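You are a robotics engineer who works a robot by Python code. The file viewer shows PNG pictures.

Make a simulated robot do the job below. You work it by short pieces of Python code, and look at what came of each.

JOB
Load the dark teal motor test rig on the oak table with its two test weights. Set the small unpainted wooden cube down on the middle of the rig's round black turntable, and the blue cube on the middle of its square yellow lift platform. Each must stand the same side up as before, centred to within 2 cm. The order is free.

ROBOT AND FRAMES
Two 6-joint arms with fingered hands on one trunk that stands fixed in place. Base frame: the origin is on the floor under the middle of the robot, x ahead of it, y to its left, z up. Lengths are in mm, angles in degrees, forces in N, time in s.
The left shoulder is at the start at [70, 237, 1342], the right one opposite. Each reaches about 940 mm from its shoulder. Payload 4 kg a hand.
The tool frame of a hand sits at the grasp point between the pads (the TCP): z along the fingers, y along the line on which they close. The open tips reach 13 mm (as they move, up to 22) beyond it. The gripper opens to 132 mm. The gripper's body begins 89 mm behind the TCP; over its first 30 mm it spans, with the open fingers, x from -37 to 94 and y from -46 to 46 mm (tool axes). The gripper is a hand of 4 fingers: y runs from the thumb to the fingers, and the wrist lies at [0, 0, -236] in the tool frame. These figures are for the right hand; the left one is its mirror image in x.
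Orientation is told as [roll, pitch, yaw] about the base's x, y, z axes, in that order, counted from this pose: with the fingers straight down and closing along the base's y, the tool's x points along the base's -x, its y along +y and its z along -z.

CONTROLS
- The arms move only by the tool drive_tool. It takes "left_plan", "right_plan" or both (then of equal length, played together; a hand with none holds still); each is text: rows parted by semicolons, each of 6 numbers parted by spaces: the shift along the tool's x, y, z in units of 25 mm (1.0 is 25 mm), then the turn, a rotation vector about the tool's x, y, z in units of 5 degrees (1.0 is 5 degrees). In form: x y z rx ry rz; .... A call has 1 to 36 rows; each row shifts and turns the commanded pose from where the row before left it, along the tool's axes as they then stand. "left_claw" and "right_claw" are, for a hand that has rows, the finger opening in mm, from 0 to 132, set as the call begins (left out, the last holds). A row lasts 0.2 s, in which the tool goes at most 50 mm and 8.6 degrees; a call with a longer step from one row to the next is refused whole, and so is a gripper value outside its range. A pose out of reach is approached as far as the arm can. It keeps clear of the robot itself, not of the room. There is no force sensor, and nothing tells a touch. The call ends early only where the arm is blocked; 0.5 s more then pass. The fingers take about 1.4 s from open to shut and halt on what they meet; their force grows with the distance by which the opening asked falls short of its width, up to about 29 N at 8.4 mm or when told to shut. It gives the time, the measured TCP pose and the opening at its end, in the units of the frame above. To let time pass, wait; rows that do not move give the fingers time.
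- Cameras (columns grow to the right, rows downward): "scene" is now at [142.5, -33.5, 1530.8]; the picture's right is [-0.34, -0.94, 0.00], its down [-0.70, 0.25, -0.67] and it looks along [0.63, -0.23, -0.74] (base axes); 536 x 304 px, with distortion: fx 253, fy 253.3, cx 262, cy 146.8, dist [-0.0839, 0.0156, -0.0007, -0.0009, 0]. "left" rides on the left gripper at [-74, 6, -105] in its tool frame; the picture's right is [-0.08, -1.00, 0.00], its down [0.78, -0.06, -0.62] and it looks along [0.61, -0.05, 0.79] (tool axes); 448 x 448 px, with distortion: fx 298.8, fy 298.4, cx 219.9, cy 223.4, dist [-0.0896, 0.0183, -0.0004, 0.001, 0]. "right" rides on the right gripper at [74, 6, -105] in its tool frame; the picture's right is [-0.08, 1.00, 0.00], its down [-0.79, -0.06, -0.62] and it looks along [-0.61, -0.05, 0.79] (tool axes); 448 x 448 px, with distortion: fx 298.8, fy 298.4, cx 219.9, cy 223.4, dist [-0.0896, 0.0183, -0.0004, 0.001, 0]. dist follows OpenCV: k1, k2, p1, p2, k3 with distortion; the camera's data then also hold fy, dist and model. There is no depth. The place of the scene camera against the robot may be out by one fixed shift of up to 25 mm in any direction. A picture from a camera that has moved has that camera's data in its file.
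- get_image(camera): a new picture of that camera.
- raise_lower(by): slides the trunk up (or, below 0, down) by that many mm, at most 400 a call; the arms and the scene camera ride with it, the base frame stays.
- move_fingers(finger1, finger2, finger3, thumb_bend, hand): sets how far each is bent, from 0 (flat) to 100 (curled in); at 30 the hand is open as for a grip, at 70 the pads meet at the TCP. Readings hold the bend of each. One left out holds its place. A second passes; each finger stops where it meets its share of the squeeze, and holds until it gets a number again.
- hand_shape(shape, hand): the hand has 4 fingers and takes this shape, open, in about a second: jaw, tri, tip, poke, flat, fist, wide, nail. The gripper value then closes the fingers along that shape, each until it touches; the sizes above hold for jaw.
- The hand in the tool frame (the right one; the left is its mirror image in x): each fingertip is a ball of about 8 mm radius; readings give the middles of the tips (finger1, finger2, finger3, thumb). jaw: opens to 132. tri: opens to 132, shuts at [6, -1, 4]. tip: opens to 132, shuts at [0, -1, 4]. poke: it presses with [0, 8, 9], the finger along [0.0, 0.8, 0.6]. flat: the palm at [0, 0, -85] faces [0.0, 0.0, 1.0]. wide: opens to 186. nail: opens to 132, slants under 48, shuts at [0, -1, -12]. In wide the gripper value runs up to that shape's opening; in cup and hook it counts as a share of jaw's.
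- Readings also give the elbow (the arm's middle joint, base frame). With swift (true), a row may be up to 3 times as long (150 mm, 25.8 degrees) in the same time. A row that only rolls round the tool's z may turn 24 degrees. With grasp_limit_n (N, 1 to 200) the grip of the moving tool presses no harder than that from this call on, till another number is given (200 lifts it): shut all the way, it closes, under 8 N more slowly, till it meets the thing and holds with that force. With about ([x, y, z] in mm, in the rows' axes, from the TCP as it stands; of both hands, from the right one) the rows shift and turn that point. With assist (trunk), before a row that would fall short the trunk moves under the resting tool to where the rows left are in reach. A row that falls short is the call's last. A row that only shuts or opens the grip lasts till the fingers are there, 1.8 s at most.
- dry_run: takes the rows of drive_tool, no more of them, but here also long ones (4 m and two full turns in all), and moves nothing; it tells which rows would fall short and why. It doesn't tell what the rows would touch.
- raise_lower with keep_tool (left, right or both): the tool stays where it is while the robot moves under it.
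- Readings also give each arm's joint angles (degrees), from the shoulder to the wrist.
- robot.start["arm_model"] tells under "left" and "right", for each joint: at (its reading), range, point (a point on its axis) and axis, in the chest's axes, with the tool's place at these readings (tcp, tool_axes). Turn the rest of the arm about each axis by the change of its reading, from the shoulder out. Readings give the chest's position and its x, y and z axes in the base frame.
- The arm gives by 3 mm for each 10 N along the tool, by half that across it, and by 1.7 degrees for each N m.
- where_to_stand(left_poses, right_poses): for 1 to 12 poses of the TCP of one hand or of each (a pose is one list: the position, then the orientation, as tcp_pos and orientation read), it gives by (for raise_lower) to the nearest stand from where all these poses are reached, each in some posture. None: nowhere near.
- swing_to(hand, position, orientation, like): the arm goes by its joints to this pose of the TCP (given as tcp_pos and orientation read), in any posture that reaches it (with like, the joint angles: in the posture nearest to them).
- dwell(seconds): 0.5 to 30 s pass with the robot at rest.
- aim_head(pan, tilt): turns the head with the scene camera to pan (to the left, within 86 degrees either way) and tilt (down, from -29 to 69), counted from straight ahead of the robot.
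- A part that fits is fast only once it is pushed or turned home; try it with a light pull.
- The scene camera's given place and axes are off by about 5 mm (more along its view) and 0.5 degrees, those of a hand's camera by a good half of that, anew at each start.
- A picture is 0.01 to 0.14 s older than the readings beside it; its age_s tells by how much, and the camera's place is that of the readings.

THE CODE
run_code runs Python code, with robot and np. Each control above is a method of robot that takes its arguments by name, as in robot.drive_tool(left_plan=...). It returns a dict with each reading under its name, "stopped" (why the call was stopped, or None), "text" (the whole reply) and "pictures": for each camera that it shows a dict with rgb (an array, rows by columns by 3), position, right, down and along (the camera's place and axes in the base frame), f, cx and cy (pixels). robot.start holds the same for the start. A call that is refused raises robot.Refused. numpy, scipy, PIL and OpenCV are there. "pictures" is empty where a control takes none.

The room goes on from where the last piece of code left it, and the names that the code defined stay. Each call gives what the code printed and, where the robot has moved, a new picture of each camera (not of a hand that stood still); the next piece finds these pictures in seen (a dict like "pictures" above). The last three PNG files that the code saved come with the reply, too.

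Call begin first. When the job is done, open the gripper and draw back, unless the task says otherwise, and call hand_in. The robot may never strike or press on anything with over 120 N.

Request:
begin()

```text
The code runs in /workdir/runs/start0.
clock: 0.0
left_tcp_pos: [699.6, 236.1, 950.2]
left_orientation: [-0.1, 0.1, 0.0]
left_grip_width: 131.7
left_shape: jaw
left_bend: [30.0, 30.0, 30.0, 30.0]
left_fingertips: [[-23.4, 74.4, 5.1], [-0.5, 74.1, 4.7], [23.2, 74.2, 4.7], [-0.6, -76.2, 4.4]]
left_joint angles: [48.8, 0.0, 0.0, 55.9, 0.0, -104.7, 90.0]
left_elbow: [362.3, 237.1, 1130.1]
right_tcp_pos: [387.1, -411.3, 1007.2]
right_orientation: [0.2, -0.1, 0.0]
right_grip_width: 131.9
right_shape: jaw
right_bend: [30.0, 30.0, 30.0, 30.0]
right_fingertips: [[23.2, 73.4, 4.6], [-0.1, 74.2, 5.3], [-22.9, 74.1, 4.8], [0.4, -74.8, 3.4]]
right_joint angles: [-27.7, 109.0, 0.0, 125.7, -92.5, 56.9, 131.1]
right_elbow: [148.8, -575.3, 1431.8]
trunk travel left (down, up): [-825.0, 115.0]
chest position: [0.3, 0.3, 1341.0]
chest axes: [[1.0, -0.0003, -0.0003], [0.0003, 1.0, 0.0001], [0.0003, -0.0001, 1.0]]
head pan, tilt: [-19.9, 48.0]
at 0 s; pictures: scene, right, left
```

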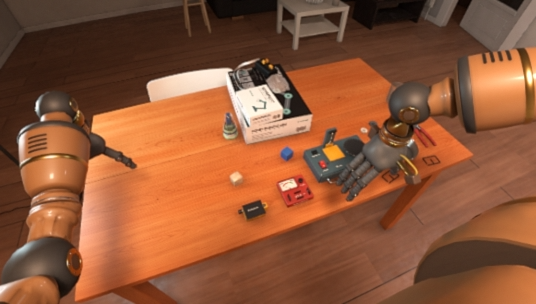

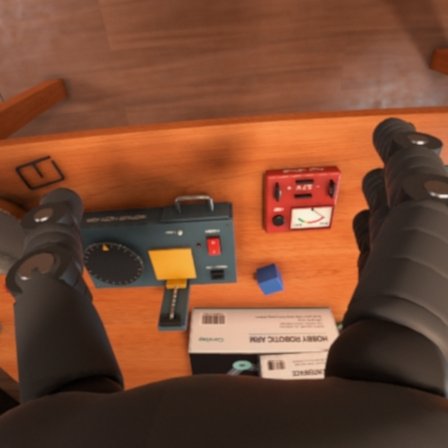

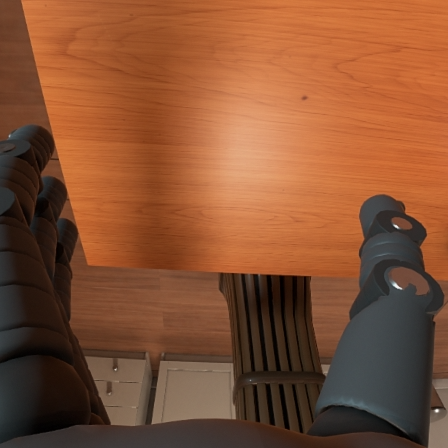

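```python
import cv2, json
from PIL import Image
s=robot.start
for k,v in s.items():
    if k!='pictures': print(k, v)
for c,p in s['pictures'].items():
    print(c,{k:(v if k!='rgb' else v.shape) for k,v in p.items()})
def save(p,name,scale=3,crop=None):
    im=p['rgb']
    if crop: im=im[crop[1]:crop[3],crop[0]:crop[2]]
    im=cv2.resize(im,None,fx=scale,fy=scale,interpolation=cv2.INTER_CUBIC)
    Image.fromarray(im).save(name)
save(s['pictures']['scene'],'a.png',3)
save(s['pictures']['right'],'b.png',2.5)
```

```text
stopped None
text clock: 0.0
left_tcp_pos: [699.6, 236.1, 950.2]
left_orientation: [-0.1, 0.1, 0.0]
left_grip_width: 131.7
left_shape: jaw
left_bend: [30.0, 30.0, 30.0, 30.0]
left_fingertips: [[-23.4, 74.4, 5.1], [-0.5, 74.1, 4.7], [23.2, 74.2, 4.7], [-0.6, -76.2, 4.4]]
left_joint angles: [48.8, 0.0, 0.0, 55.9, 0.0, -104.7, 90.0]
left_elbow: [362.3, 237.1, 1130.1]
right_tcp_pos: [387.1, -411.3, 1007.2]
right_orientation: [0.2, -0.1, 0.0]
right_grip_width: 131.9
right_shape: jaw
right_bend: [30.0, 30.0, 30.0, 30.0]
right_fingertips: [[23.2, 73.4, 4.6], [-0.1, 74.2, 5.3], [-22.9, 74.1, 4.8], [0.4, -74.8, 3.4]]
right_joint angles: [-27.7, 109.0, 0.0, 125.7, -92.5, 56.9, 131.1]
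right_elbow: [148.8, -575.3, 1431.8]
trunk travel left (down, up): [-825.0, 115.0]
chest position: [0.3, 0.3, 1341.0]
chest axes: [[1.0, -0.0003, -0.0003], [0.0003, 1.0, 0.0001], [0.0003, -0.0001, 1.0]]
head pan, tilt: [-19.9, 48.0]
clock 0.0
left_tcp_pos [699.6, 236.1, 950.2]
left_orientation [-0.1, 0.1, 0.0]
left_grip_width 131.7
left_shape jaw
left_bend [30.0, 30.0, 30.0, 30.0]
left_fingertips [[-23.4, 74.4, 5.1], [-0.5, 74.1, 4.7], [23.2, 74.2, 4.7], [-0.6, -76.2, 4.4]]
left_joint angles [48.8, 0.0, 0.0, 55.9, 0.0, -104.7, 90.0]
left_elbow [362.3, 237.1, 1130.1]
right_tcp_pos [387.1, -411.3, 1007.2]
right_orientation [0.2, -0.1, 0.0]
right_grip_width 131.9
right_shape jaw
right_bend [30.0, 30.0, 30.0, 30.0]
right_fingertips [[23.2, 73.4, 4.6], [-0.1, 74.2, 5.3], [-22.9, 74.1, 4.8], [0.4, -74.8, 3.4]]
right_joint angles [-27.7, 109.0, 0.0, 125.7, -92.5, 56.9, 131.1]
right_elbow [148.8, -575.3, 1431.8]
trunk travel left (down, up) [-825.0, 115.0]
chest position [0.3, 0.3, 1341.0]
chest axes [[1.0, -0.0003, -0.0003], [0.0003, 1.0, 0.0001], [0.0003, -0.0001, 1.0]]
head pan, tilt [-19.9, 48.0]
arm_model {'left': {'at': [48.82, 0.02, 0.0, 55.91, 0.02, -104.73, 90.02], 'range': [[-66.0, 170.0], [-23.0, 147.0], [0.0, 0.0], [2.0, 144.0], [-164.0, 164.0], [-115.0, 115.0], [-172.0, 172.0]], 'point': [[69.6, 163.9, 0.3], [69.6, 236.8, 0.3], [150.5, 236.8, -70.5], [359.9, 236.9, -212.1], [473.6, 236.9, -214.5], [698.3, 237.0, -155.4], [698.3, 236.9, -210.4]], 'axis': [[0.0, -1.0, 0.0001], [0.6582, 0.0, 0.7528], [0.0, 0.0, 0.0], [0.0002, -1.0, -0.0001], [-0.9671, -0.0002, -0.2545], [0.0001, -1.0, 0.0003], [-0.0003, 0.0003, 1.0]], 'slides': [False, False, False, False, False, False, False], 'tcp': [698.3, 236.9, -391.7], 'tool_axes': [[-1.0, -0.0004, -0.0003], [-0.0004, 1.0, -0.0003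], [0.0003, -0.0003, -1.0]]}, 'right': {'at': [-27.7, 109.04, 0.0, 125.72, -92.48, 56.88, 131.12], 'range': [[-66.0, 170.0], [-23.0, 147.0], [0.0, 0.0], [2.0, 144.0], [-164.0, 164.0], [-115.0, 115.0], [-172.0, 172.0]], 'point': [[69.6, -163.7, 0.3], [69.6, -236.6, 0.3], [85.8, -338.3, 31.4], [151.6, -575.4, 89.3], [240.5, -539.1, 28.5], [386.9, -410.9, -98.3], [386.9, -410.9, -153.3]], 'axis': [[0.0, -1.0, 0.0001], [-0.8855, 0.0, 0.4646], [0.0, 0.0, 0.0], [0.4392, 0.3262, 0.8371], [0.6304, 0.5519, -0.5459], [-0.6584, 0.7526, 0.0005], [0.0001, 0.0008, -1.0]], 'slides': [False, False, False, False, False, False, False], 'tcp': [387.0, -410.7, -334.7], 'tool_axes': [[-1.0, -0.0011, -0.0001], [-0.0011, 1.0, 0.0008], [0.0001, 0.0008, -1.0]]}}
scene {'position': array([ 142.5,  -33.5, 1530.8]), 'right': array([-3.414e-01, -9.399e-01,  1.000e-04]), 'down': array([-0.6987,  0.2538, -0.6689]), 'along': array([ 0.6287, -0.2284, -0.7434]), 'f': 253.0, 'cx': 262.0, 'cy': 146.8, 'fy': 253.3, 'dist': array([-0.0839,  0.0156, -0.0007, -0.0009,  0.    ]), 'model': 'radial', 'age_s': 0.024, 'rgb': (304, 536, 3)}
right {'position': array([ 311.3, -405.4, 1111.5]), 'right': array([0.0775, 0.997 , 0.0017]), 'down': array([ 0.7861, -0.0622,  0.615 ]), 'along': array([ 0.6132, -0.0464, -0.7885]), 'f': 298.8, 'cx': 219.9, 'cy': 223.4, 'fy': 298.4, 'dist': array([-0.0896,  0.0183, -0.0004,  0.001 ,  0.    ]), 'model': 'radial', 'age_s': 0.037, 'rgb': (448, 448, 3)}
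left {'position': array([ 773.1,  241.6, 1053.8]), 'right': array([ 0.0791, -0.9969,  0.0012]), 'down': array([-0.7852, -0.0616,  0.6163]), 'along': array([-0.6142, -0.0497, -0.7875]), 'f': 298.8, 'cx': 219.9, 'cy': 223.4, 'fy': 298.4, 'dist': array([-0.0896,  0.0183, -0.0004,  0.001 ,  0.    ]), 'model': 'radial', 'age_s': 0.02, 'rgb': (448, 448, 3)}
at 0 s; pictures: a.png, b.png
```

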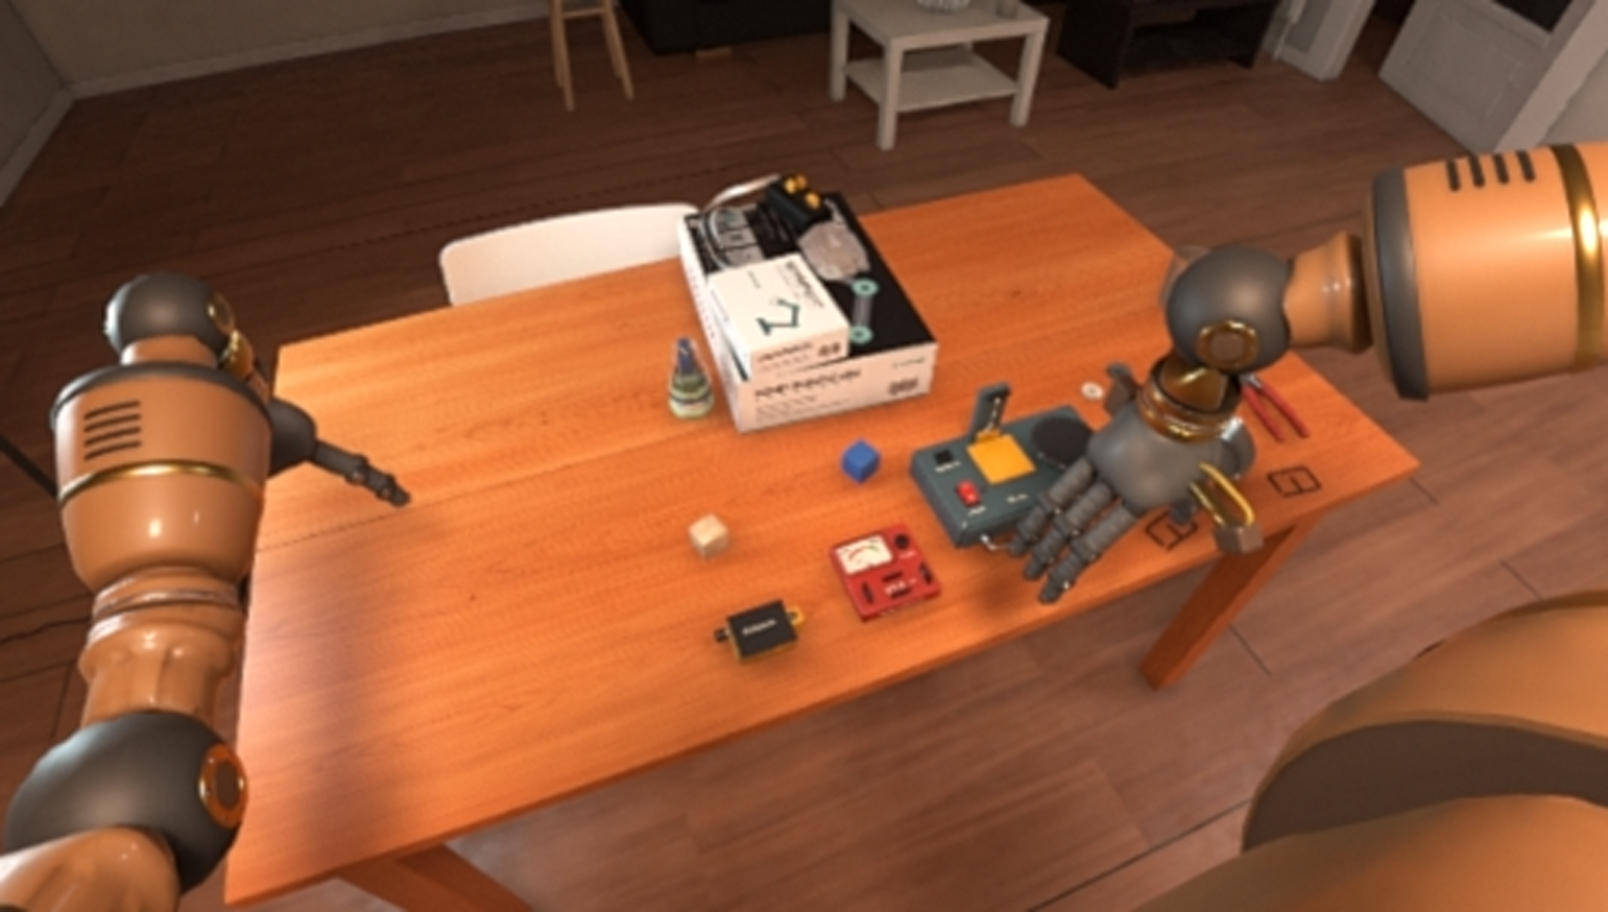

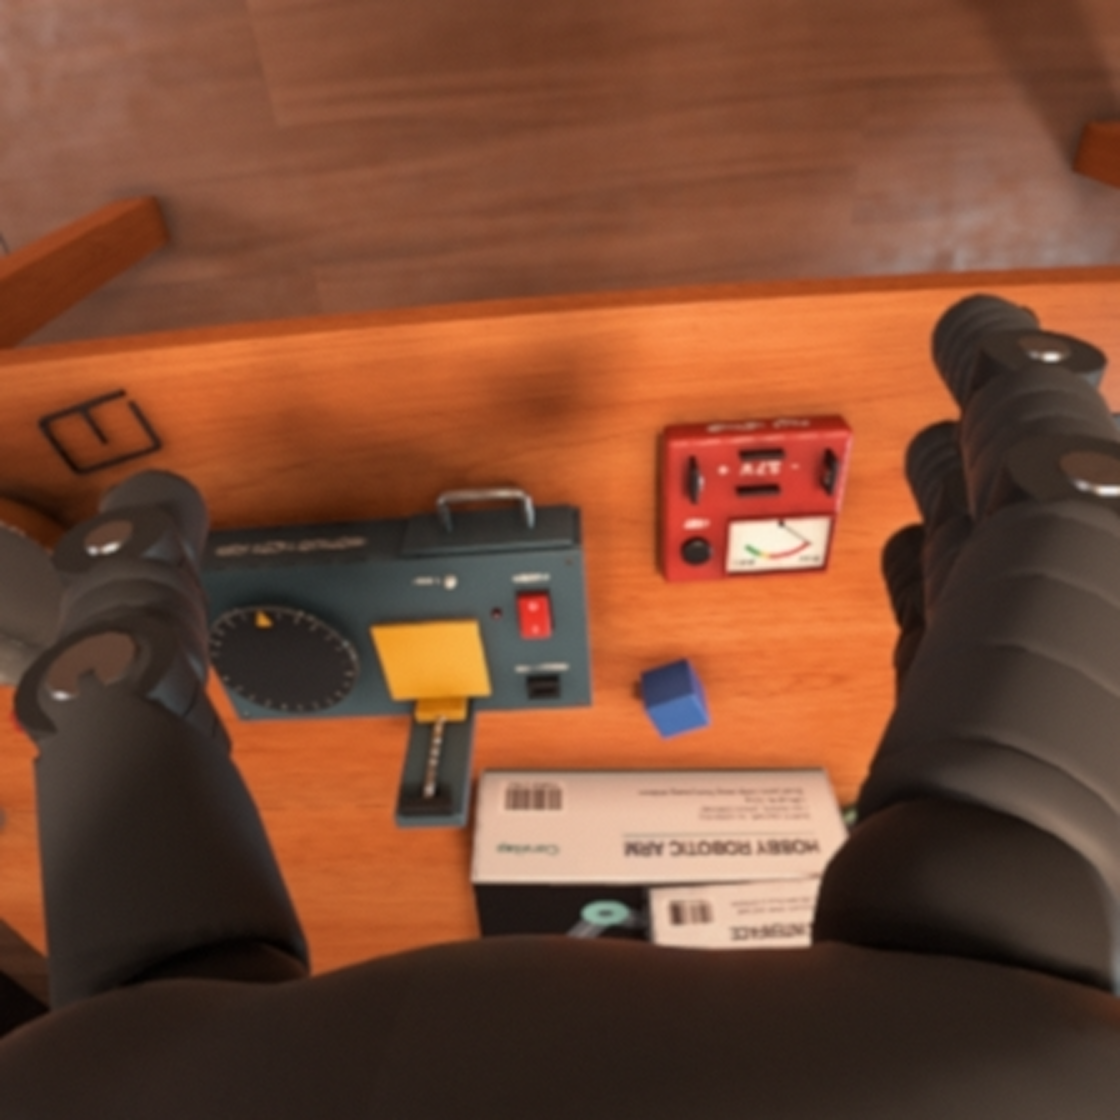

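```python
from scipy.spatial.transform import Rotation as Rot
def K(p): return np.array([[p['f'],0,p['cx']],[0,p.get('fy',p['f']),p['cy']],[0,0,1.]])
def camR(p): return np.array([p['right'],p['down'],p['along']],float).T
def ray(p,u,v):
    x=cv2.undistortPointsIter(np.array([[[u,v]]],float),K(p),np.array(p['dist'],float),None,None,(cv2.TERM_CRITERIA_COUNT|cv2.TERM_CRITERIA_EPS,100,1e-9))[0,0]
    d=camR(p)@np.array([x[0],x[1],1]); return np.array(p['position'],float),d/np.linalg.norm(d)
def onz(p,u,v,z):
    o,d=ray(p,u,v); return o+d*(z-o[2])/d[2]
def proj(p,P):
    P=np.atleast_2d(np.array(P,float)); c=(P-p['position'])@camR(p)
    return cv2.projectPoints(c,np.zeros(3),np.zeros(3),K(p),np.array(p['dist'],float))[0][:,0]
def tri(obs):
    A=np.zeros((3,3));b=np.zeros(3);rs=[]
    for p,u,v in obs:
        o,d=ray(p,u,v);M=np.eye(3)-np.outer(d,d);A+=M;b+=M@o;rs.append((M,o))
    X=np.linalg.solve(A,b);return X.round(1),[round(float(np.linalg.norm(M@(X-o))),1) for M,o in rs]
S0=s['pictures']['scene'];R0=s['pictures']['right']
def f(u,v,sc): return ((u+.5)/sc-.5,(v+.5)/sc-.5)
for name,a,b in [('blue',(861,455),(678,714)),('plat',(1001,457),(432,660)),('turn',(1062,440),(284,658)),('switch',(967,493),(534,614)),('knob',(902,541),(696,551)),('box corner',(738,432),(824,770)),('boxc2',(929,392),(484,772)),('clip',(1170,531),(100,432)),('mast top',(993,388),(430,818))]:
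    print(name,tri([(S0,*f(*a,3)),(R0,*f(*b,2.5))]))
```

```text
blue (array([ 725.5, -348.7,  770.1]), [3.6, 3.6])
plat (array([ 642.9, -507.7,  788.8]), [6.5, 6.5])
turn (array([ 655.6, -615.3,  767.2]), [7.2, 7.2])
switch (array([ 607. , -439.1,  789.3]), [4.6, 4.6])
knob (array([ 583. , -341.6,  768.5]), [3.6, 3.6])
box corner (array([ 852. , -216.3,  735. ]), [3.5, 3.5])
boxc2 (array([ 825.8, -503.7,  739.7]), [6.3, 6.3])
clip (array([ 465.6, -639.9,  796. ]), [4.5, 4.5])
mast top (array([ 699.1, -510.6,  862.9]), [5.0, 5.0])
at 0 s; pictures: none, as the robot has not moved
```

```python
RB=np.diag([-1.,1,-1])
def Rof(o): return Rot.from_euler('xyz',o,degrees=True).as_matrix()@RB
def oof(R): return Rot.from_matrix(R@RB.T).as_euler('xyz',degrees=True)
state=dict(s)
def upd(r):
    for k,v in r.items():
        if k not in('pictures',): state[k]=v
    return r
def pose(h='right'): return np.array(state[h+'_tcp_pos'],float),Rof(state[h+'_orientation'])
def rows_to(p0,R0_,p1,R1,step=30,astep=6,minrows=1):
    p1=np.array(p1,float)
    rv=Rot.from_matrix(R0_.T@R1).as_rotvec()
    n=int(max(minrows,np.ceil(np.linalg.norm(p1-p0)/step),np.ceil(np.degrees(np.linalg.norm(rv))/astep)))
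    rows=[];R=R0_.copy()
    for i in range(n):
        d=R.T@((p1-p0)/n)
        rows.append(list(d/25)+list(np.degrees(rv)/n/5))
        R=R@Rot.from_rotvec(rv/n).as_matrix()
    return rows
def txt(rows): return '; '.join(' '.join('%.4f'%x for x in r) for r in rows)
def show(h='right'):
    print(h,state[h+'_tcp_pos'],state[h+'_orientation'],'w',state[h+'_grip_width'],'j',state[h+'_joint angles'],'el',state[h+'_elbow'],'stopped',state.get('stopped'),'t',state['clock'])
def plan(wps,h='right',step=30,astep=6):
    p,R=pose(h);rows=[]
    for (p1,o1) in wps:
        R1=Rof(o1) if o1 is not None else R
        rows+=rows_to(p,R,p1,R1,step,astep);p=np.array(p1,float);R=R1
    return rows
def dry(wps,h='right'):
    r=robot.dry_run(**{h+'_plan':txt(plan(wps,h,45,8))});print(r['text']);return r
def go(p1,o1=None,h='right',step=30,astep=6,claw=None,**kw):
    rows=plan([(p1,o1)],h,step,astep)
    while rows:
        a={h+'_plan':txt(rows[:36])};rows=rows[36:]
        if claw is not None:a[h+'_claw']=claw
        r=upd(robot.drive_tool(**a,**kw))
        if r['stopped']:break
    show(h);return r
def pic(c): return robot.get_image(camera=c)['pictures'][c]
dry([([520,-540,980],[0,0,0])])
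dry([([520,-400,980],[0,0,0]),([600,-200,980],[0,0,0]),([720,-200,800],[0,0,0])])
```

```text
every row is in reach
right fingertips at the last pose, as now bent (base frame): [[497.0, -466.0, 975.0], [520.0, -465.0, 975.0], [543.0, -465.0, 975.0], [520.0, -614.0, 977.0]]
right hand would fall short: row 4, 5, 6, 7, 8, 9, 10, 11, 12, 13, 14 (row 4: joint 2 at its end (1 is at the shoulder); short by 20.0 mm and 0.0 degrees; the last pose is in reach with the trunk moved by -50.0 mm; with assist the robot looks for a place from which the rows are in reach)
right fingertips at the last pose, as now bent (base frame): [[696.0, -126.0, 794.0], [719.0, -126.0, 794.0], [742.0, -126.0, 794.0], [720.0, -275.0, 795.0]]
at 0 s; pictures: scene
```

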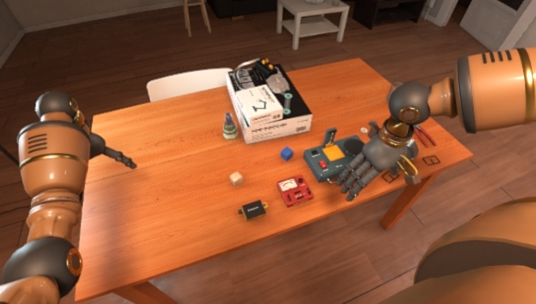

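```python
r=go([520,-560,980],[0,0,0])
R1=pic('right');S1=pic('scene')
save(R1,'a.png',2.5);save(S1,'b.png',5,(200,100,480,240))
```

```text
right [519.4, -558.0, 980.6] [0.2, 0.0, 0.1] w 131.9 j [-54.1, 132.1, 0.0, 82.4, -41.1, 41.3, 81.3] el [283.2, -500.8, 1456.1] stopped None t 2.0
at 2 s; pictures: scene, right, a.png, b.png
```

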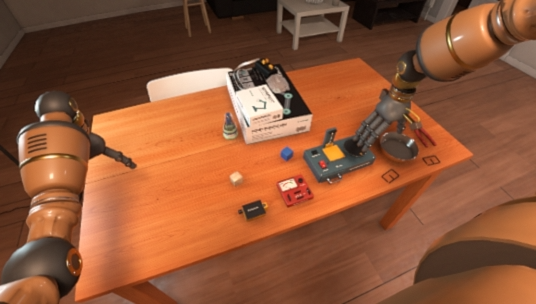

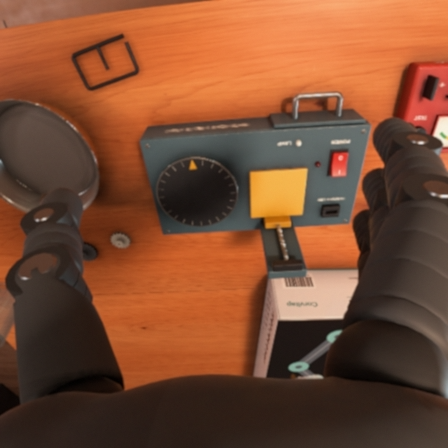

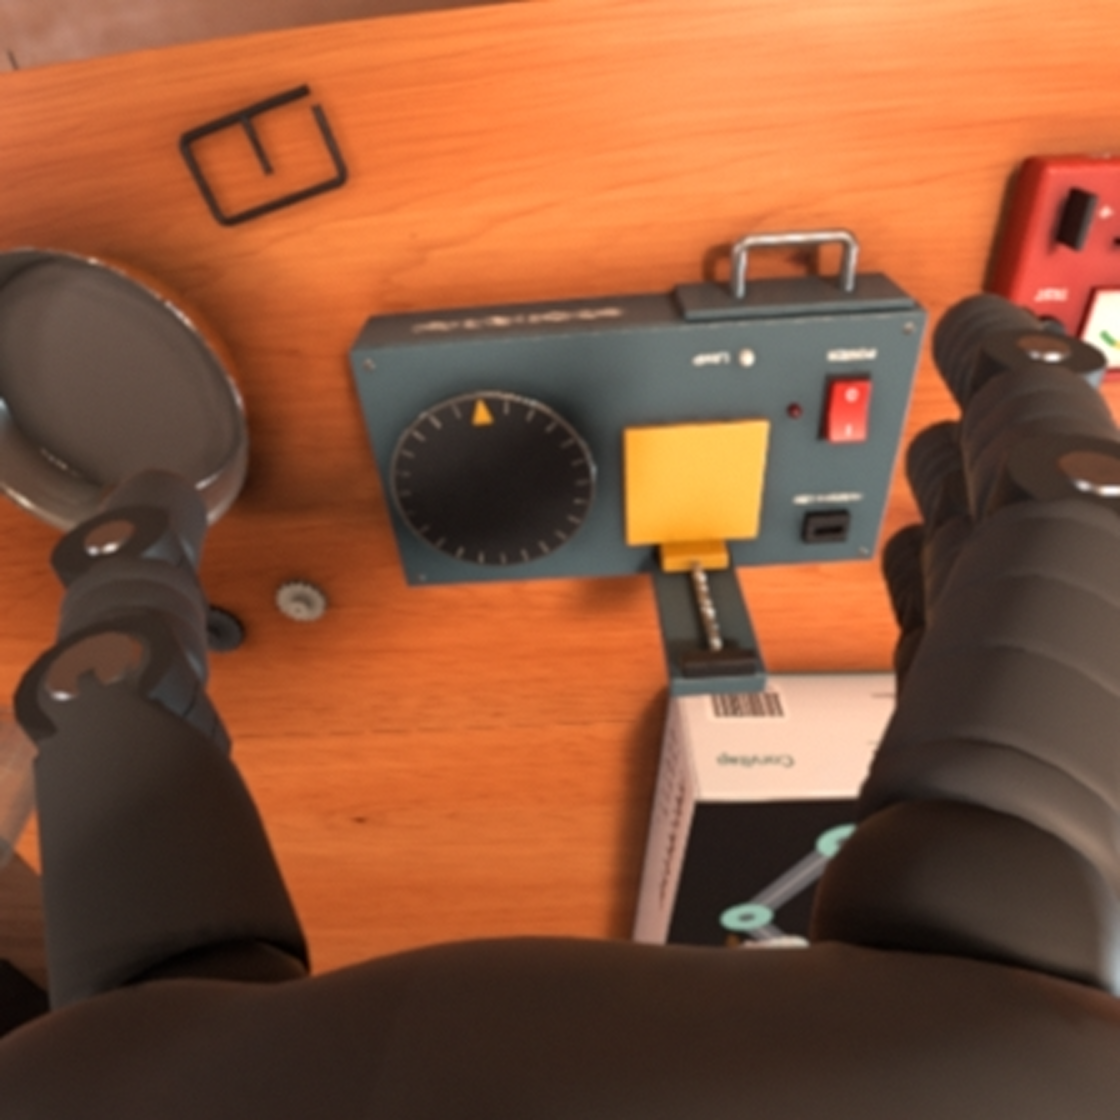

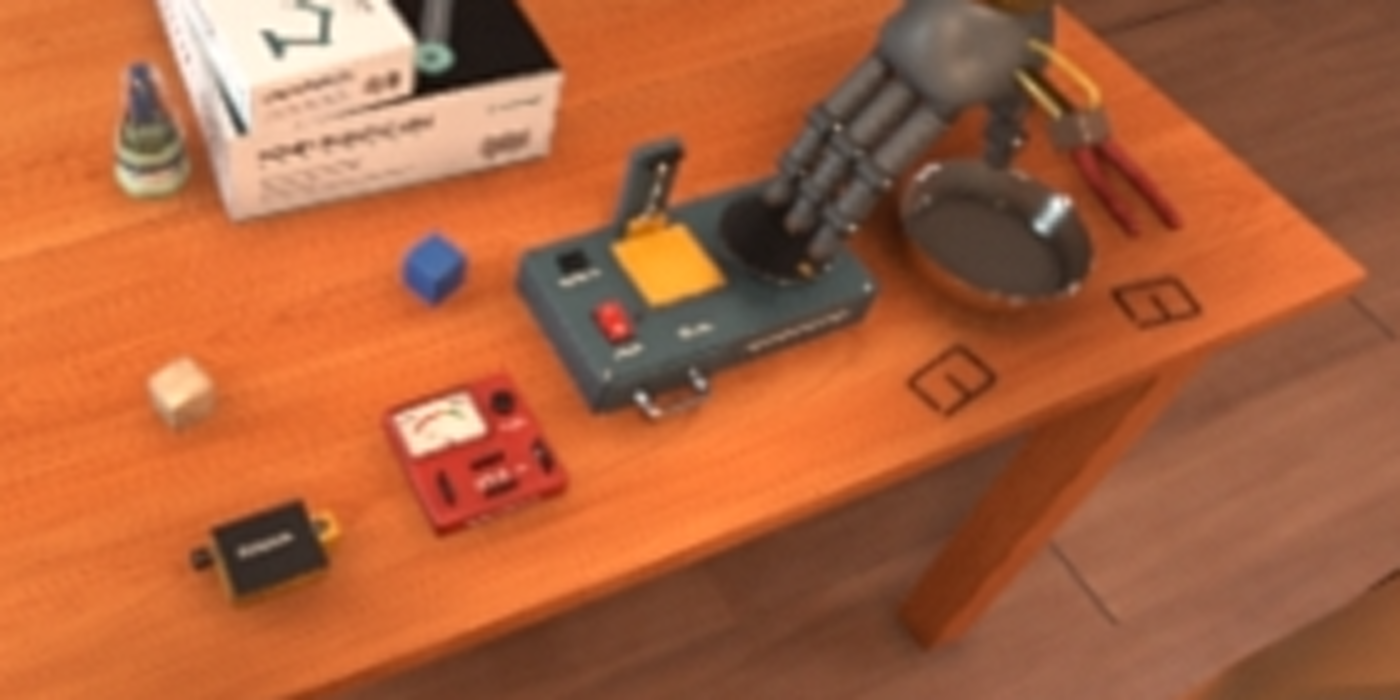

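```python
pts=[('pl1',(372,626),(625,428)),('pl2',(476,620),(768,420)),('pl3',(491,696),(760,537)),('pl4',(392,700),(628,545)),('mark',(263,620),(483,412)),('turn',(284,658),(493,478)),('lamp',(451,582),(747,357)),('led',(496,612),(794,410)),('mast1',(396,825),(671,694)),('mast2',(466,826),(766,689)),('clip1',(43,423),(183,143)),('clip2',(78,471),(226,222)),('clip3',(159,446),(344,177)),('rigc',(591,706),(874,558))]
for n,a,b in pts: print(n,tri([(R0,*f(*a,2.5)),(R1,*f(*b,2.5))]))
for z in (750,775):
    print('wood',onz(S0,*f(708,530,3),z),'blue',onz(S0,*f(861,455,3),z))
```

```text
pl1 (array([ 603.1, -532.3,  791.3]), [1.3, 1.3])
pl2 (array([ 602.7, -470. ,  792.3]), [1.7, 1.7])
pl3 (array([ 663. , -468.9,  797.2]), [1.5, 1.5])
pl4 (array([ 663.6, -532.4,  796.2]), [1.7, 1.7])
mark (array([ 587.7, -592.5,  797.7]), [1.0, 1.0])
turn (array([ 624.1, -592.8,  792.4]), [0.8, 0.8])
lamp (array([ 574.3, -480.6,  790. ]), [1.1, 1.1])
led (array([ 600.2, -458.1,  789.3]), [1.8, 1.8])
mast1 (array([ 681.5, -521.4,  875.8]), [1.9, 1.9])
mast2 (array([ 682.8, -481.6,  876.1]), [1.0, 1.0])
clip1 (array([ 480.3, -712.4,  736.6]), [0.6, 0.6])
clip2 (array([ 513.2, -703.7,  738.4]), [1.6, 1.6])
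clip3 (array([ 500.3, -645.6,  740.1]), [1.0, 1.0])
rigc (array([ 686.3, -406.9,  789.9]), [1.7, 1.7])
wood [ 696.24311794 -129.23842892  750.        ] blue [ 744.97045973 -359.71175709  750.        ]
wood [ 678.51312569 -126.17303353  775.        ] blue [ 725.68029388 -349.26696466  775.        ]
at 2 s; pictures: none, as the robot has not moved
```

```python
from scipy.optimize import least_squares
M=s['arm_model']['right']
def fk(q,chest=None):
    T=np.eye(4)
    for i in range(7):
        a=np.array(M['axis'][i]);
        if np.linalg.norm(a)<.5: continue
        R=Rot.from_rotvec(a/np.linalg.norm(a)*np.radians(q[i]-M['at'][i])).as_matrix();p=np.array(M['point'][i])
        A=np.eye(4);A[:3,:3]=R;A[:3,3]=p-R@p;T=T@A
        if i==1: el=T[:3,:3]@np.array(M['point'][3])+T[:3,3]
    P=T[:3,:3]@np.array(M['tcp'])+T[:3,3];R=T[:3,:3]@np.array(M['tool_axes']).T
    c=np.array(state['chest position']) if chest is None else np.array([0,0,chest])
    return P+c,R,el+c
print(fk(state['right_joint angles']))
idx=[0,1,3,4,5,6];lo=np.array([M['range'][i][0] for i in idx]);hi=np.array([M['range'][i][1] for i in idx])
def ik(P,o,chest,n=25):
    Rt=Rof(o);sol=[];rng=np.random.default_rng(0)
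    def res(x):
        q=np.zeros(7);q[idx]=x;p,R,_=fk(q,chest)
        return np.r_[p-P,200*Rot.from_matrix(R.T@Rt).as_rotvec()]
    for k in range(n):
        r=least_squares(res,lo+(hi-lo)*rng.uniform(.05,.95,6),bounds=(lo,hi),max_nfev=40)
        if r.cost<1 and not any(np.abs(r.x-x).max()<3 for x in sol): sol.append(r.x)
    out=[]
    for x in sol:
        q=np.zeros(7);q[idx]=x;out.append((q.round(0).tolist(),fk(q,chest)[2].round(0).tolist()))
    return out
for ch in (1341,1240):
  for P in ([680,-126,765],[726,-350,765],[633,-501,815],[624,-593,815],[600,-126,930],[624,-593,930]):
    print(ch,P,ik(np.array(P),[0,0,0],ch,10))
```

```text
(array([ 520.05444223, -558.34372779,  979.63567272]), array([[-9.99999536e-01, -1.16585432e-03,  8.88654810e-04],
       [-1.16486070e-03,  9.99999516e-01,  1.20838059e-03],
       [-8.89182704e-04,  1.20745493e-03, -9.99999200e-01]]), array([ 282.31724122, -502.14391543, 1456.92576572]))
1341 [680, -126, 765] []
1341 [726, -350, 765] []
1341 [633, -501, 815] [([44.0, 24.0, 0.0, 35.0, -163.0, 82.0, 71.0], [321.0, -381.0, 1128.0]), ([44.0, 24.0, 0.0, 35.0, 17.0, -82.0, -109.0], [321.0, -381.0, 1128.0])]
1341 [624, -593, 815] []
1341 [600, -126, 930] [([31.0, -15.0, 0.0, 82.0, -14.0, -113.0, -88.0], [275.0, -146.0, 1060.0])]
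1341 [624, -593, 930] [([50.0, 33.0, 0.0, 38.0, -159.0, 93.0, 64.0], [320.0, -434.0, 1175.0]), ([50.0, 33.0, 0.0, 38.0, 21.0, -93.0, -116.0], [320.0, -434.0, 1175.0])]
1240 [680, -126, 765] [([45.0, -10.0, 0.0, 48.0, -7.0, -93.0, -83.0], [340.0, -172.0, 1012.0])]
1240 [726, -350, 765] []
1240 [633, -501, 815] [([42.0, 27.0, 0.0, 55.0, -160.0, 99.0, 75.0], [306.0, -400.0, 1024.0]), ([42.0, 27.0, 0.0, 55.0, 20.0, -99.0, -105.0], [306.0, -400.0, 1024.0])]
1240 [624, -593, 815] [([51.0, 33.0, 0.0, 36.0, -160.0, 91.0, 64.0], [322.0, -432.0, 1074.0]), ([51.0, 33.0, 0.0, 36.0, 20.0, -91.0, -116.0], [322.0, -432.0, 1074.0])]
1240 [600, -126, 930] []
1240 [624, -593, 930] [([54.0, 36.0, 0.0, 49.0, -159.0, 107.0, 66.0], [322.0, -447.0, 1094.0]), ([54.0, 36.0, 0.0, 49.0, 21.0, -107.0, -114.0], [322.0, -447.0, 1094.0])]
at 2 s; pictures: none, as the robot has not moved
```

```python
AX=[np.array(a)/max(np.linalg.norm(a),1e-9) for a in M['axis']];PT=[np.array(p) for p in M['point']]
KK=[np.array([[0,-a[2],a[1]],[a[2],0,-a[0]],[-a[1],a[0],0]]) for a in AX];K2=[k@k for k in KK]
def fkj(x,chest):
    R=np.eye(3);t=np.array([0,0,chest],float);axs=[];pts=[]
    for xi,i in zip(x,idx):
        axs.append(R@AX[i]);pts.append(R@PT[i]+t)
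        th=np.radians(xi-M['at'][i]);Ri=np.eye(3)+np.sin(th)*KK[i]+(1-np.cos(th))*K2[i]
        t=R@(PT[i]-Ri@PT[i])+t;R=R@Ri
    P=R@np.array(M['tcp'])+t;RR=R@np.array(M['tool_axes']).T
    axs=np.array(axs);pts=np.array(pts)
    J=np.vstack([np.cross(axs,P-pts).T,200*axs.T])
    return P,RR,J,pts[2]
def ik1(P,o,chest,x0):
    Rt=Rof(o);x=np.array(x0,float)
    for it in range(60):
        p,R,J,el=fkj(x,chest);e=np.r_[P-p,200*Rot.from_matrix(Rt@R.T).as_rotvec()]
        if np.linalg.norm(e)<.3: return x,el
        d=np.degrees(np.linalg.solve(J.T@J+100*np.eye(6),J.T@e));x+=d*min(1,15/np.abs(d).max())
    return None,None
up=[-54,132,82,-41,41,81];dn=[42,27,55,20,-99,-105]
for ch in (1340,1280,1220,1160,1100):
  print('chest',ch)
  for P in ([680,-126,765],[600,-126,930],[726,-350,765],[650,-350,930],[633,-501,815],[624,-593,815],[624,-593,930]):
    o=''
    for x0 in (up,dn):
        x,el=ik1(np.array(P),[0,0,0],ch,x0)
        o+=('none' if x is None else str(x.round(0).astype(int).tolist())+(' OK' if (x>lo).all() and (x<hi).all() else ' XX')).ljust(42)
    print(P,o)
```

```text
chest 1340
[680, -126, 765] none                                      none                                      
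[600, -126, 930] [-67, 195, 82, 11, 30, 94] XX             [31, -15, 82, -14, -113, -88] OK          
[726, -350, 765] none                                      none                                      
[650, -350, 930] [-73, 167, 68, -6, 39, 82] XX             [40, 13, 68, 10, -108, -95] OK            
[633, -501, 815] [-99, 156, 35, 5, 47, 63] XX              [44, 24, 35, 17, -82, -109] OK            
[624, -593, 815] none                                      none                                      
[624, -593, 930] [-85, 146, 38, -3, 56, 58] XX             [50, 34, 38, 21, -94, -116] OK            
chest 1280
[680, -126, 765] [-95, 190, 39, -1, 46, 101] XX            [46, -10, 40, -7, -86, -82] OK            
[600, -126, 930] [-59, 196, 86, 14, 34, 92] XX             [35, -16, 86, -15, -121, -89] XX          
[726, -350, 765] none                                      none                                      
[650, -350, 930] [-65, 167, 72, -8, 42, 84] XX             [43, 13, 72, 11, -116, -94] XX            
[633, -501, 815] [-86, 154, 49, -2, 45, 66] XX             [42, 26, 49, 19, -93, -107] OK            
[624, -593, 815] [-99, 149, 24, 5, 58, 56] XX              [54, 31, 24, 18, -83, -119] OK            
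[624, -593, 930] [-75, 145, 46, -10, 57, 61] XX            [52, 35, 46, 22, -102, -114] OK           
chest 1220
[680, -126, 765] [-84, 191, 52, 2, 44, 100] XX             [45, -11, 51, -8, -97, -83] OK            
[600, -126, 930] [-52, 196, 89, 16, 40, 91] XX             [40, -16, 89, -16, -129, -90] XX          
[726, -350, 765] [-99, 171, 18, 2, 62, 80] XX              [62, 9, 19, 4, -81, -99] OK               
[650, -350, 930] [-58, 166, 75, -10, 47, 85] XX            [47, 14, 75, 11, -123, -94] XX            
[633, -501, 815] [-76, 152, 57, -9, 46, 69] XX             [43, 28, 57, 20, -102, -105] OK           
[624, -593, 815] [-84, 146, 39, -4, 56, 59] XX             [50, 34, 39, 21, -94, -115] OK            
[624, -593, 930] [-66, 144, 50, -16, 61, 64] XX            [55, 36, 50, 21, -109, -114] OK           
chest 1160
[680, -126, 765] [-75, 191, 59, 4, 45, 98] XX              [46, -11, 59, -8, -106, -84] OK           
[600, -126, 930] [-45, 196, 89, 16, 46, 90] XX             [46, -16, 89, -16, -135, -90] XX          
[726, -350, 765] [-86, 170, 36, -1, 58, 80] XX             [58, 10, 36, 5, -95, -98] OK              
[650, -350, 930] [-52, 166, 76, -11, 52, 86] XX            [53, 14, 76, 11, -129, -94] XX            
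[633, -501, 815] [-67, 151, 62, -14, 49, 73] XX            [45, 29, 62, 21, -110, -104] OK           
[624, -593, 815] [-74, 145, 46, -11, 57, 62] XX            [52, 35, 46, 22, -103, -114] OK           
[624, -593, 930] [-59, 143, 51, -19, 66, 66] OK            [61, 37, 51, 19, -115, -115] XX           
chest 1100
[680, -126, 765] [-68, 192, 64, 6, 48, 97] XX              [49, -12, 64, -8, -113, -84] OK           
[600, -126, 930] [-39, 196, 88, 16, 53, 91] XX             [53, -16, 88, -15, -141, -89] XX          
[726, -350, 765] [-77, 170, 44, -3, 59, 81] XX             [60, 10, 44, 5, -104, -98] OK             
[650, -350, 930] [-46, 166, 75, -11, 59, 86] XX            [59, 14, 75, 10, -134, -95] XX            
[633, -501, 815] [-60, 150, 65, -18, 53, 75] XX            [50, 30, 65, 21, -117, -104] XX           
[624, -593, 815] [-66, 144, 50, -16, 61, 64] OK            [56, 36, 50, 21, -110, -114] OK           
[624, -593, 930] [-54, 144, 49, -21, 72, 66] OK            [68, 36, 49, 15, -120, -116] XX
at 2 s; pictures: none, as the robot has not moved
```

```python
r=upd(robot.raise_lower(by=100));show();show('left')
x,el=ik1(np.array([600,-480,1080]),[0,-20,0],1441,dn);print(x,el)
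dry([([720,280,1170],[0,-35,0])],'left')
```

```text
right [519.8, -559.0, 1078.8] [0.1, 0.0, 0.0] w 131.9 j [-54.1, 132.1, 0.0, 82.6, -41.4, 41.2, 81.6] el [285.1, -501.4, 1557.5] stopped None t 3.8
left [698.6, 237.5, 1048.0] [-0.1, 0.2, 0.0] w 131.7 j [48.7, 0.0, 0.0, 56.0, 0.0, -104.8, 90.0] el [362.8, 238.5, 1229.2] stopped None t 3.8
[ 20.16205181  40.45478941  92.40095868  40.47986426 -92.00412151
 -88.43762697] [ 193.03549428 -469.13823011 1196.10569292]
every row is in reach
left fingertips at the last pose, as now bent (base frame): [[741.0, 353.0, 1182.0], [723.0, 353.0, 1168.0], [704.0, 353.0, 1155.0], [722.0, 203.0, 1169.0]]
at 4 s; pictures: scene, right, left
```

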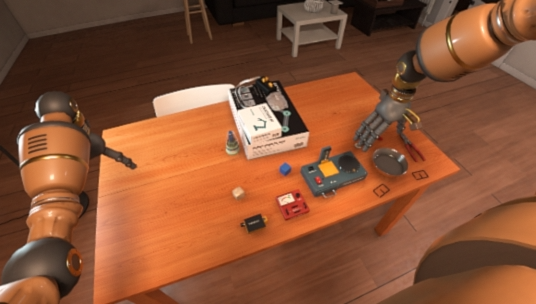

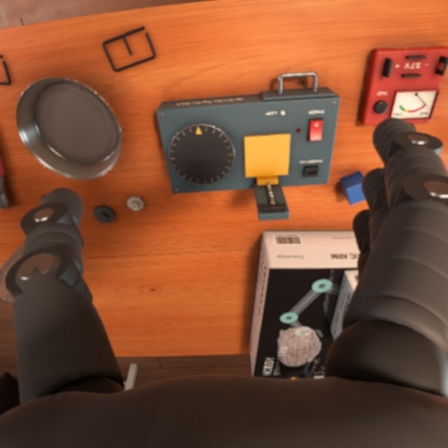

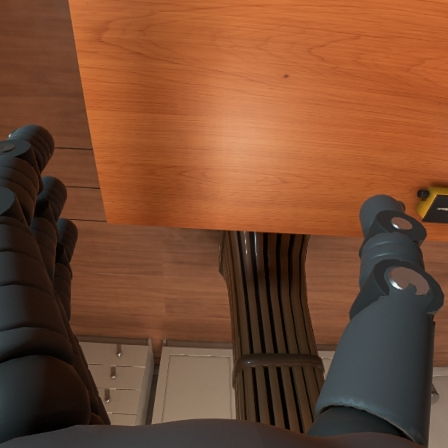

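```python
R2=seen['right']
r=go([720,280,1170],[0,-35,0],'left')
try:
    r=upd(robot.swing_to(hand='right',position=[600,-480,1080],orientation=[0,-20,0],like=[20,40,0,92,40,-92,-88]));show();print(r['text'])
except robot.Refused as e: print('refused',e)
```

```text
left [718.2, 280.2, 1172.2] [0.0, -35.4, 0.2] w 131.7 j [35.2, 6.8, 0.0, 95.0, 6.8, -94.8, 90.6] el [299.8, 278.4, 1167.5] stopped None t 5.4
right [599.0, -481.1, 1079.4] [-0.2, -20.0, -0.1] w 131.9 j [20.0, 40.4, 0.0, 92.6, 40.2, -92.0, -88.3] el [193.7, -470.5, 1194.7] stopped None t 13.0
clock: 13.0
left_tcp_pos: [718.9, 279.4, 1172.2]
left_orientation: [0.0, -35.3, 0.2]
left_grip_width: 131.7
left_shape: jaw
left_bend: [30.0, 30.0, 30.0, 30.0]
left_fingertips: [[-23.4, 74.4, 5.1], [-0.5, 74.1, 4.7], [23.2, 74.2, 4.7], [-0.6, -76.2, 4.4]]
left_joint angles: [35.2, 6.8, 0.0, 94.8, 6.8, -94.8, 90.6]
left_elbow: [301.3, 278.6, 1169.2]
right_tcp_pos: [599.0, -481.1, 1079.4]
right_orientation: [-0.2, -20.0, -0.1]
right_grip_width: 131.9
right_shape: jaw
right_bend: [30.0, 30.0, 30.0, 30.0]
right_fingertips: [[23.2, 73.4, 4.6], [-0.1, 74.2, 5.3], [-22.9, 74.1, 4.8], [0.4, -74.8, 3.4]]
right_joint angles: [20.0, 40.4, 0.0, 92.6, 40.2, -92.0, -88.3]
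right_elbow: [193.7, -470.5, 1194.7]
trunk travel left (down, up): [-925.0, 15.0]
chest position: [0.5, -0.8, 1441.7]
chest axes: [[1.0, -0.0004, 0.0], [0.0004, 1.0, 0.0001], [0.0, -0.0001, 1.0]]
head pan, tilt: [-20.0, 48.0]
at 13 s; pictures: scene, right, left
```

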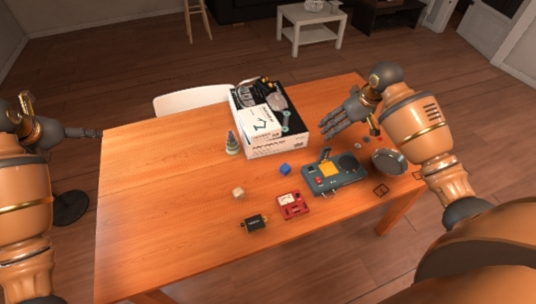

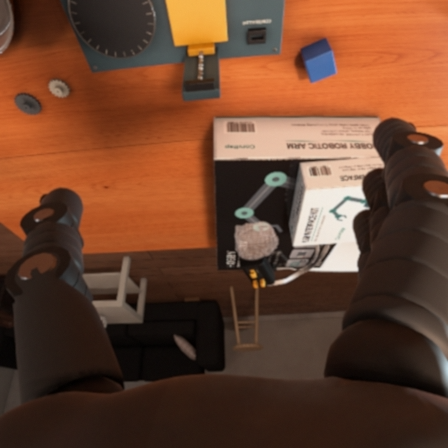

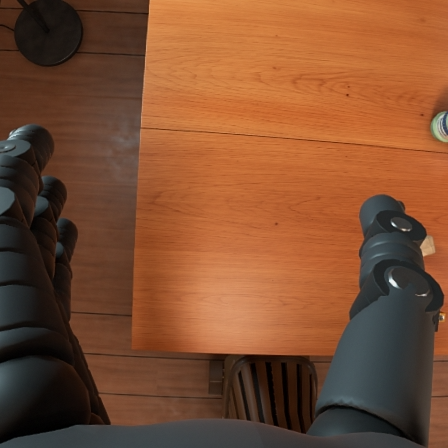

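```python
R3=seen['right']
go([580,-550,1060],[0,-12,0])
r=upd(robot.raise_lower(by=-150));show();show('left')
R4=pic('right');save(R4,'a.png',2.5)
```

```text
right [582.2, -548.5, 1060.1] [0.3, -12.0, 0.4] w 131.9 j [23.9, 44.1, 0.0, 79.6, 43.4, -94.4, -97.5] el [202.6, -486.0, 1219.0] stopped None t 14.0
right [581.1, -549.3, 910.9] [0.1, -12.0, 0.4] w 131.9 j [24.1, 43.7, 0.0, 79.5, 42.9, -94.5, -97.6] el [207.2, -484.6, 1067.5] stopped None t 16.4
left [718.9, 280.1, 1022.2] [0.0, -35.3, 0.2] w 131.7 j [35.2, 6.8, 0.0, 94.8, 6.8, -94.7, 90.7] el [301.3, 276.4, 1019.7] stopped None t 16.4
at 16 s; pictures: scene, right, left, a.png
```

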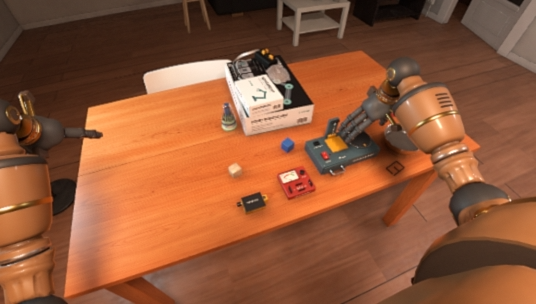

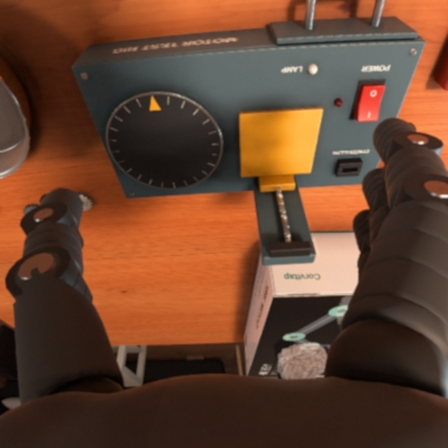

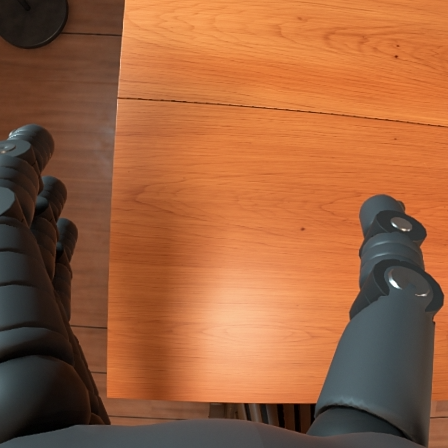

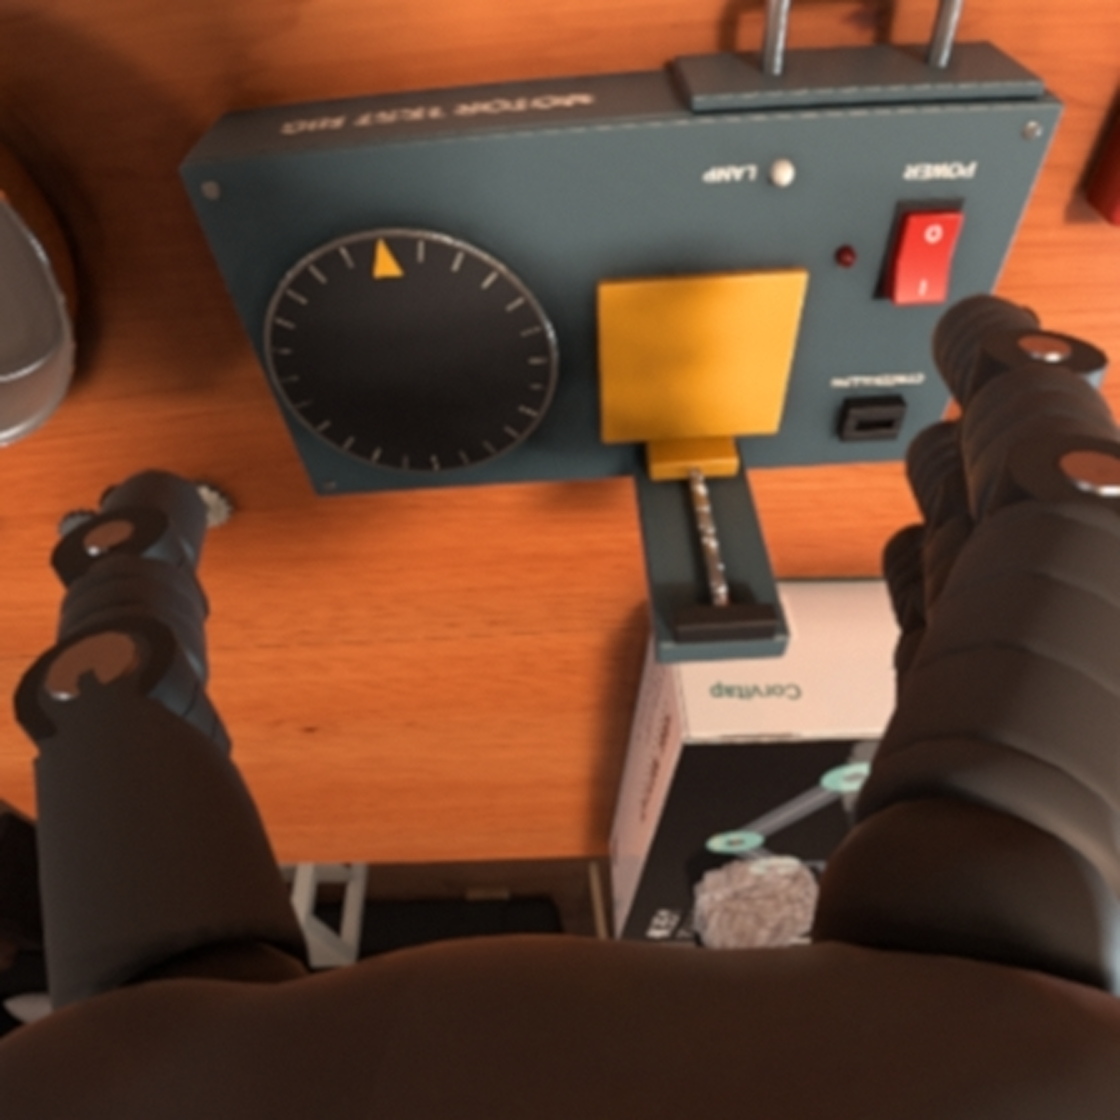

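```python
go([600,-440,915],[0,-8,0]);R5=pic('right');save(R5,'a.png',2.5)
go([650,-340,890],[0,-10,0]);R6=pic('right');save(R6,'b.png',2.5)
go([630,-200,890],[0,-12,0]);R7=pic('right');save(R7,'c.png',2.5)
```

```text
right [601.4, -436.9, 915.6] [0.2, -7.9, -0.3] w 131.9 j [28.7, 29.0, 0.0, 85.3, 28.3, -106.6, -91.9] el [246.3, -412.7, 1035.0] stopped None t 17.7
right [652.0, -340.9, 891.1] [-0.2, -10.0, 0.1] w 131.9 j [32.8, 13.2, 0.0, 80.4, 12.3, -103.4, -92.3] el [286.7, -316.3, 1015.8] stopped None t 19.0
right [628.7, -199.3, 890.3] [0.1, -11.9, 0.0] w 131.9 j [27.3, -5.3, 0.0, 90.4, -5.1, -105.7, -90.0] el [264.1, -204.3, 987.7] stopped None t 20.5
at 20 s; pictures: scene, right, a.png, b.png, c.png
```

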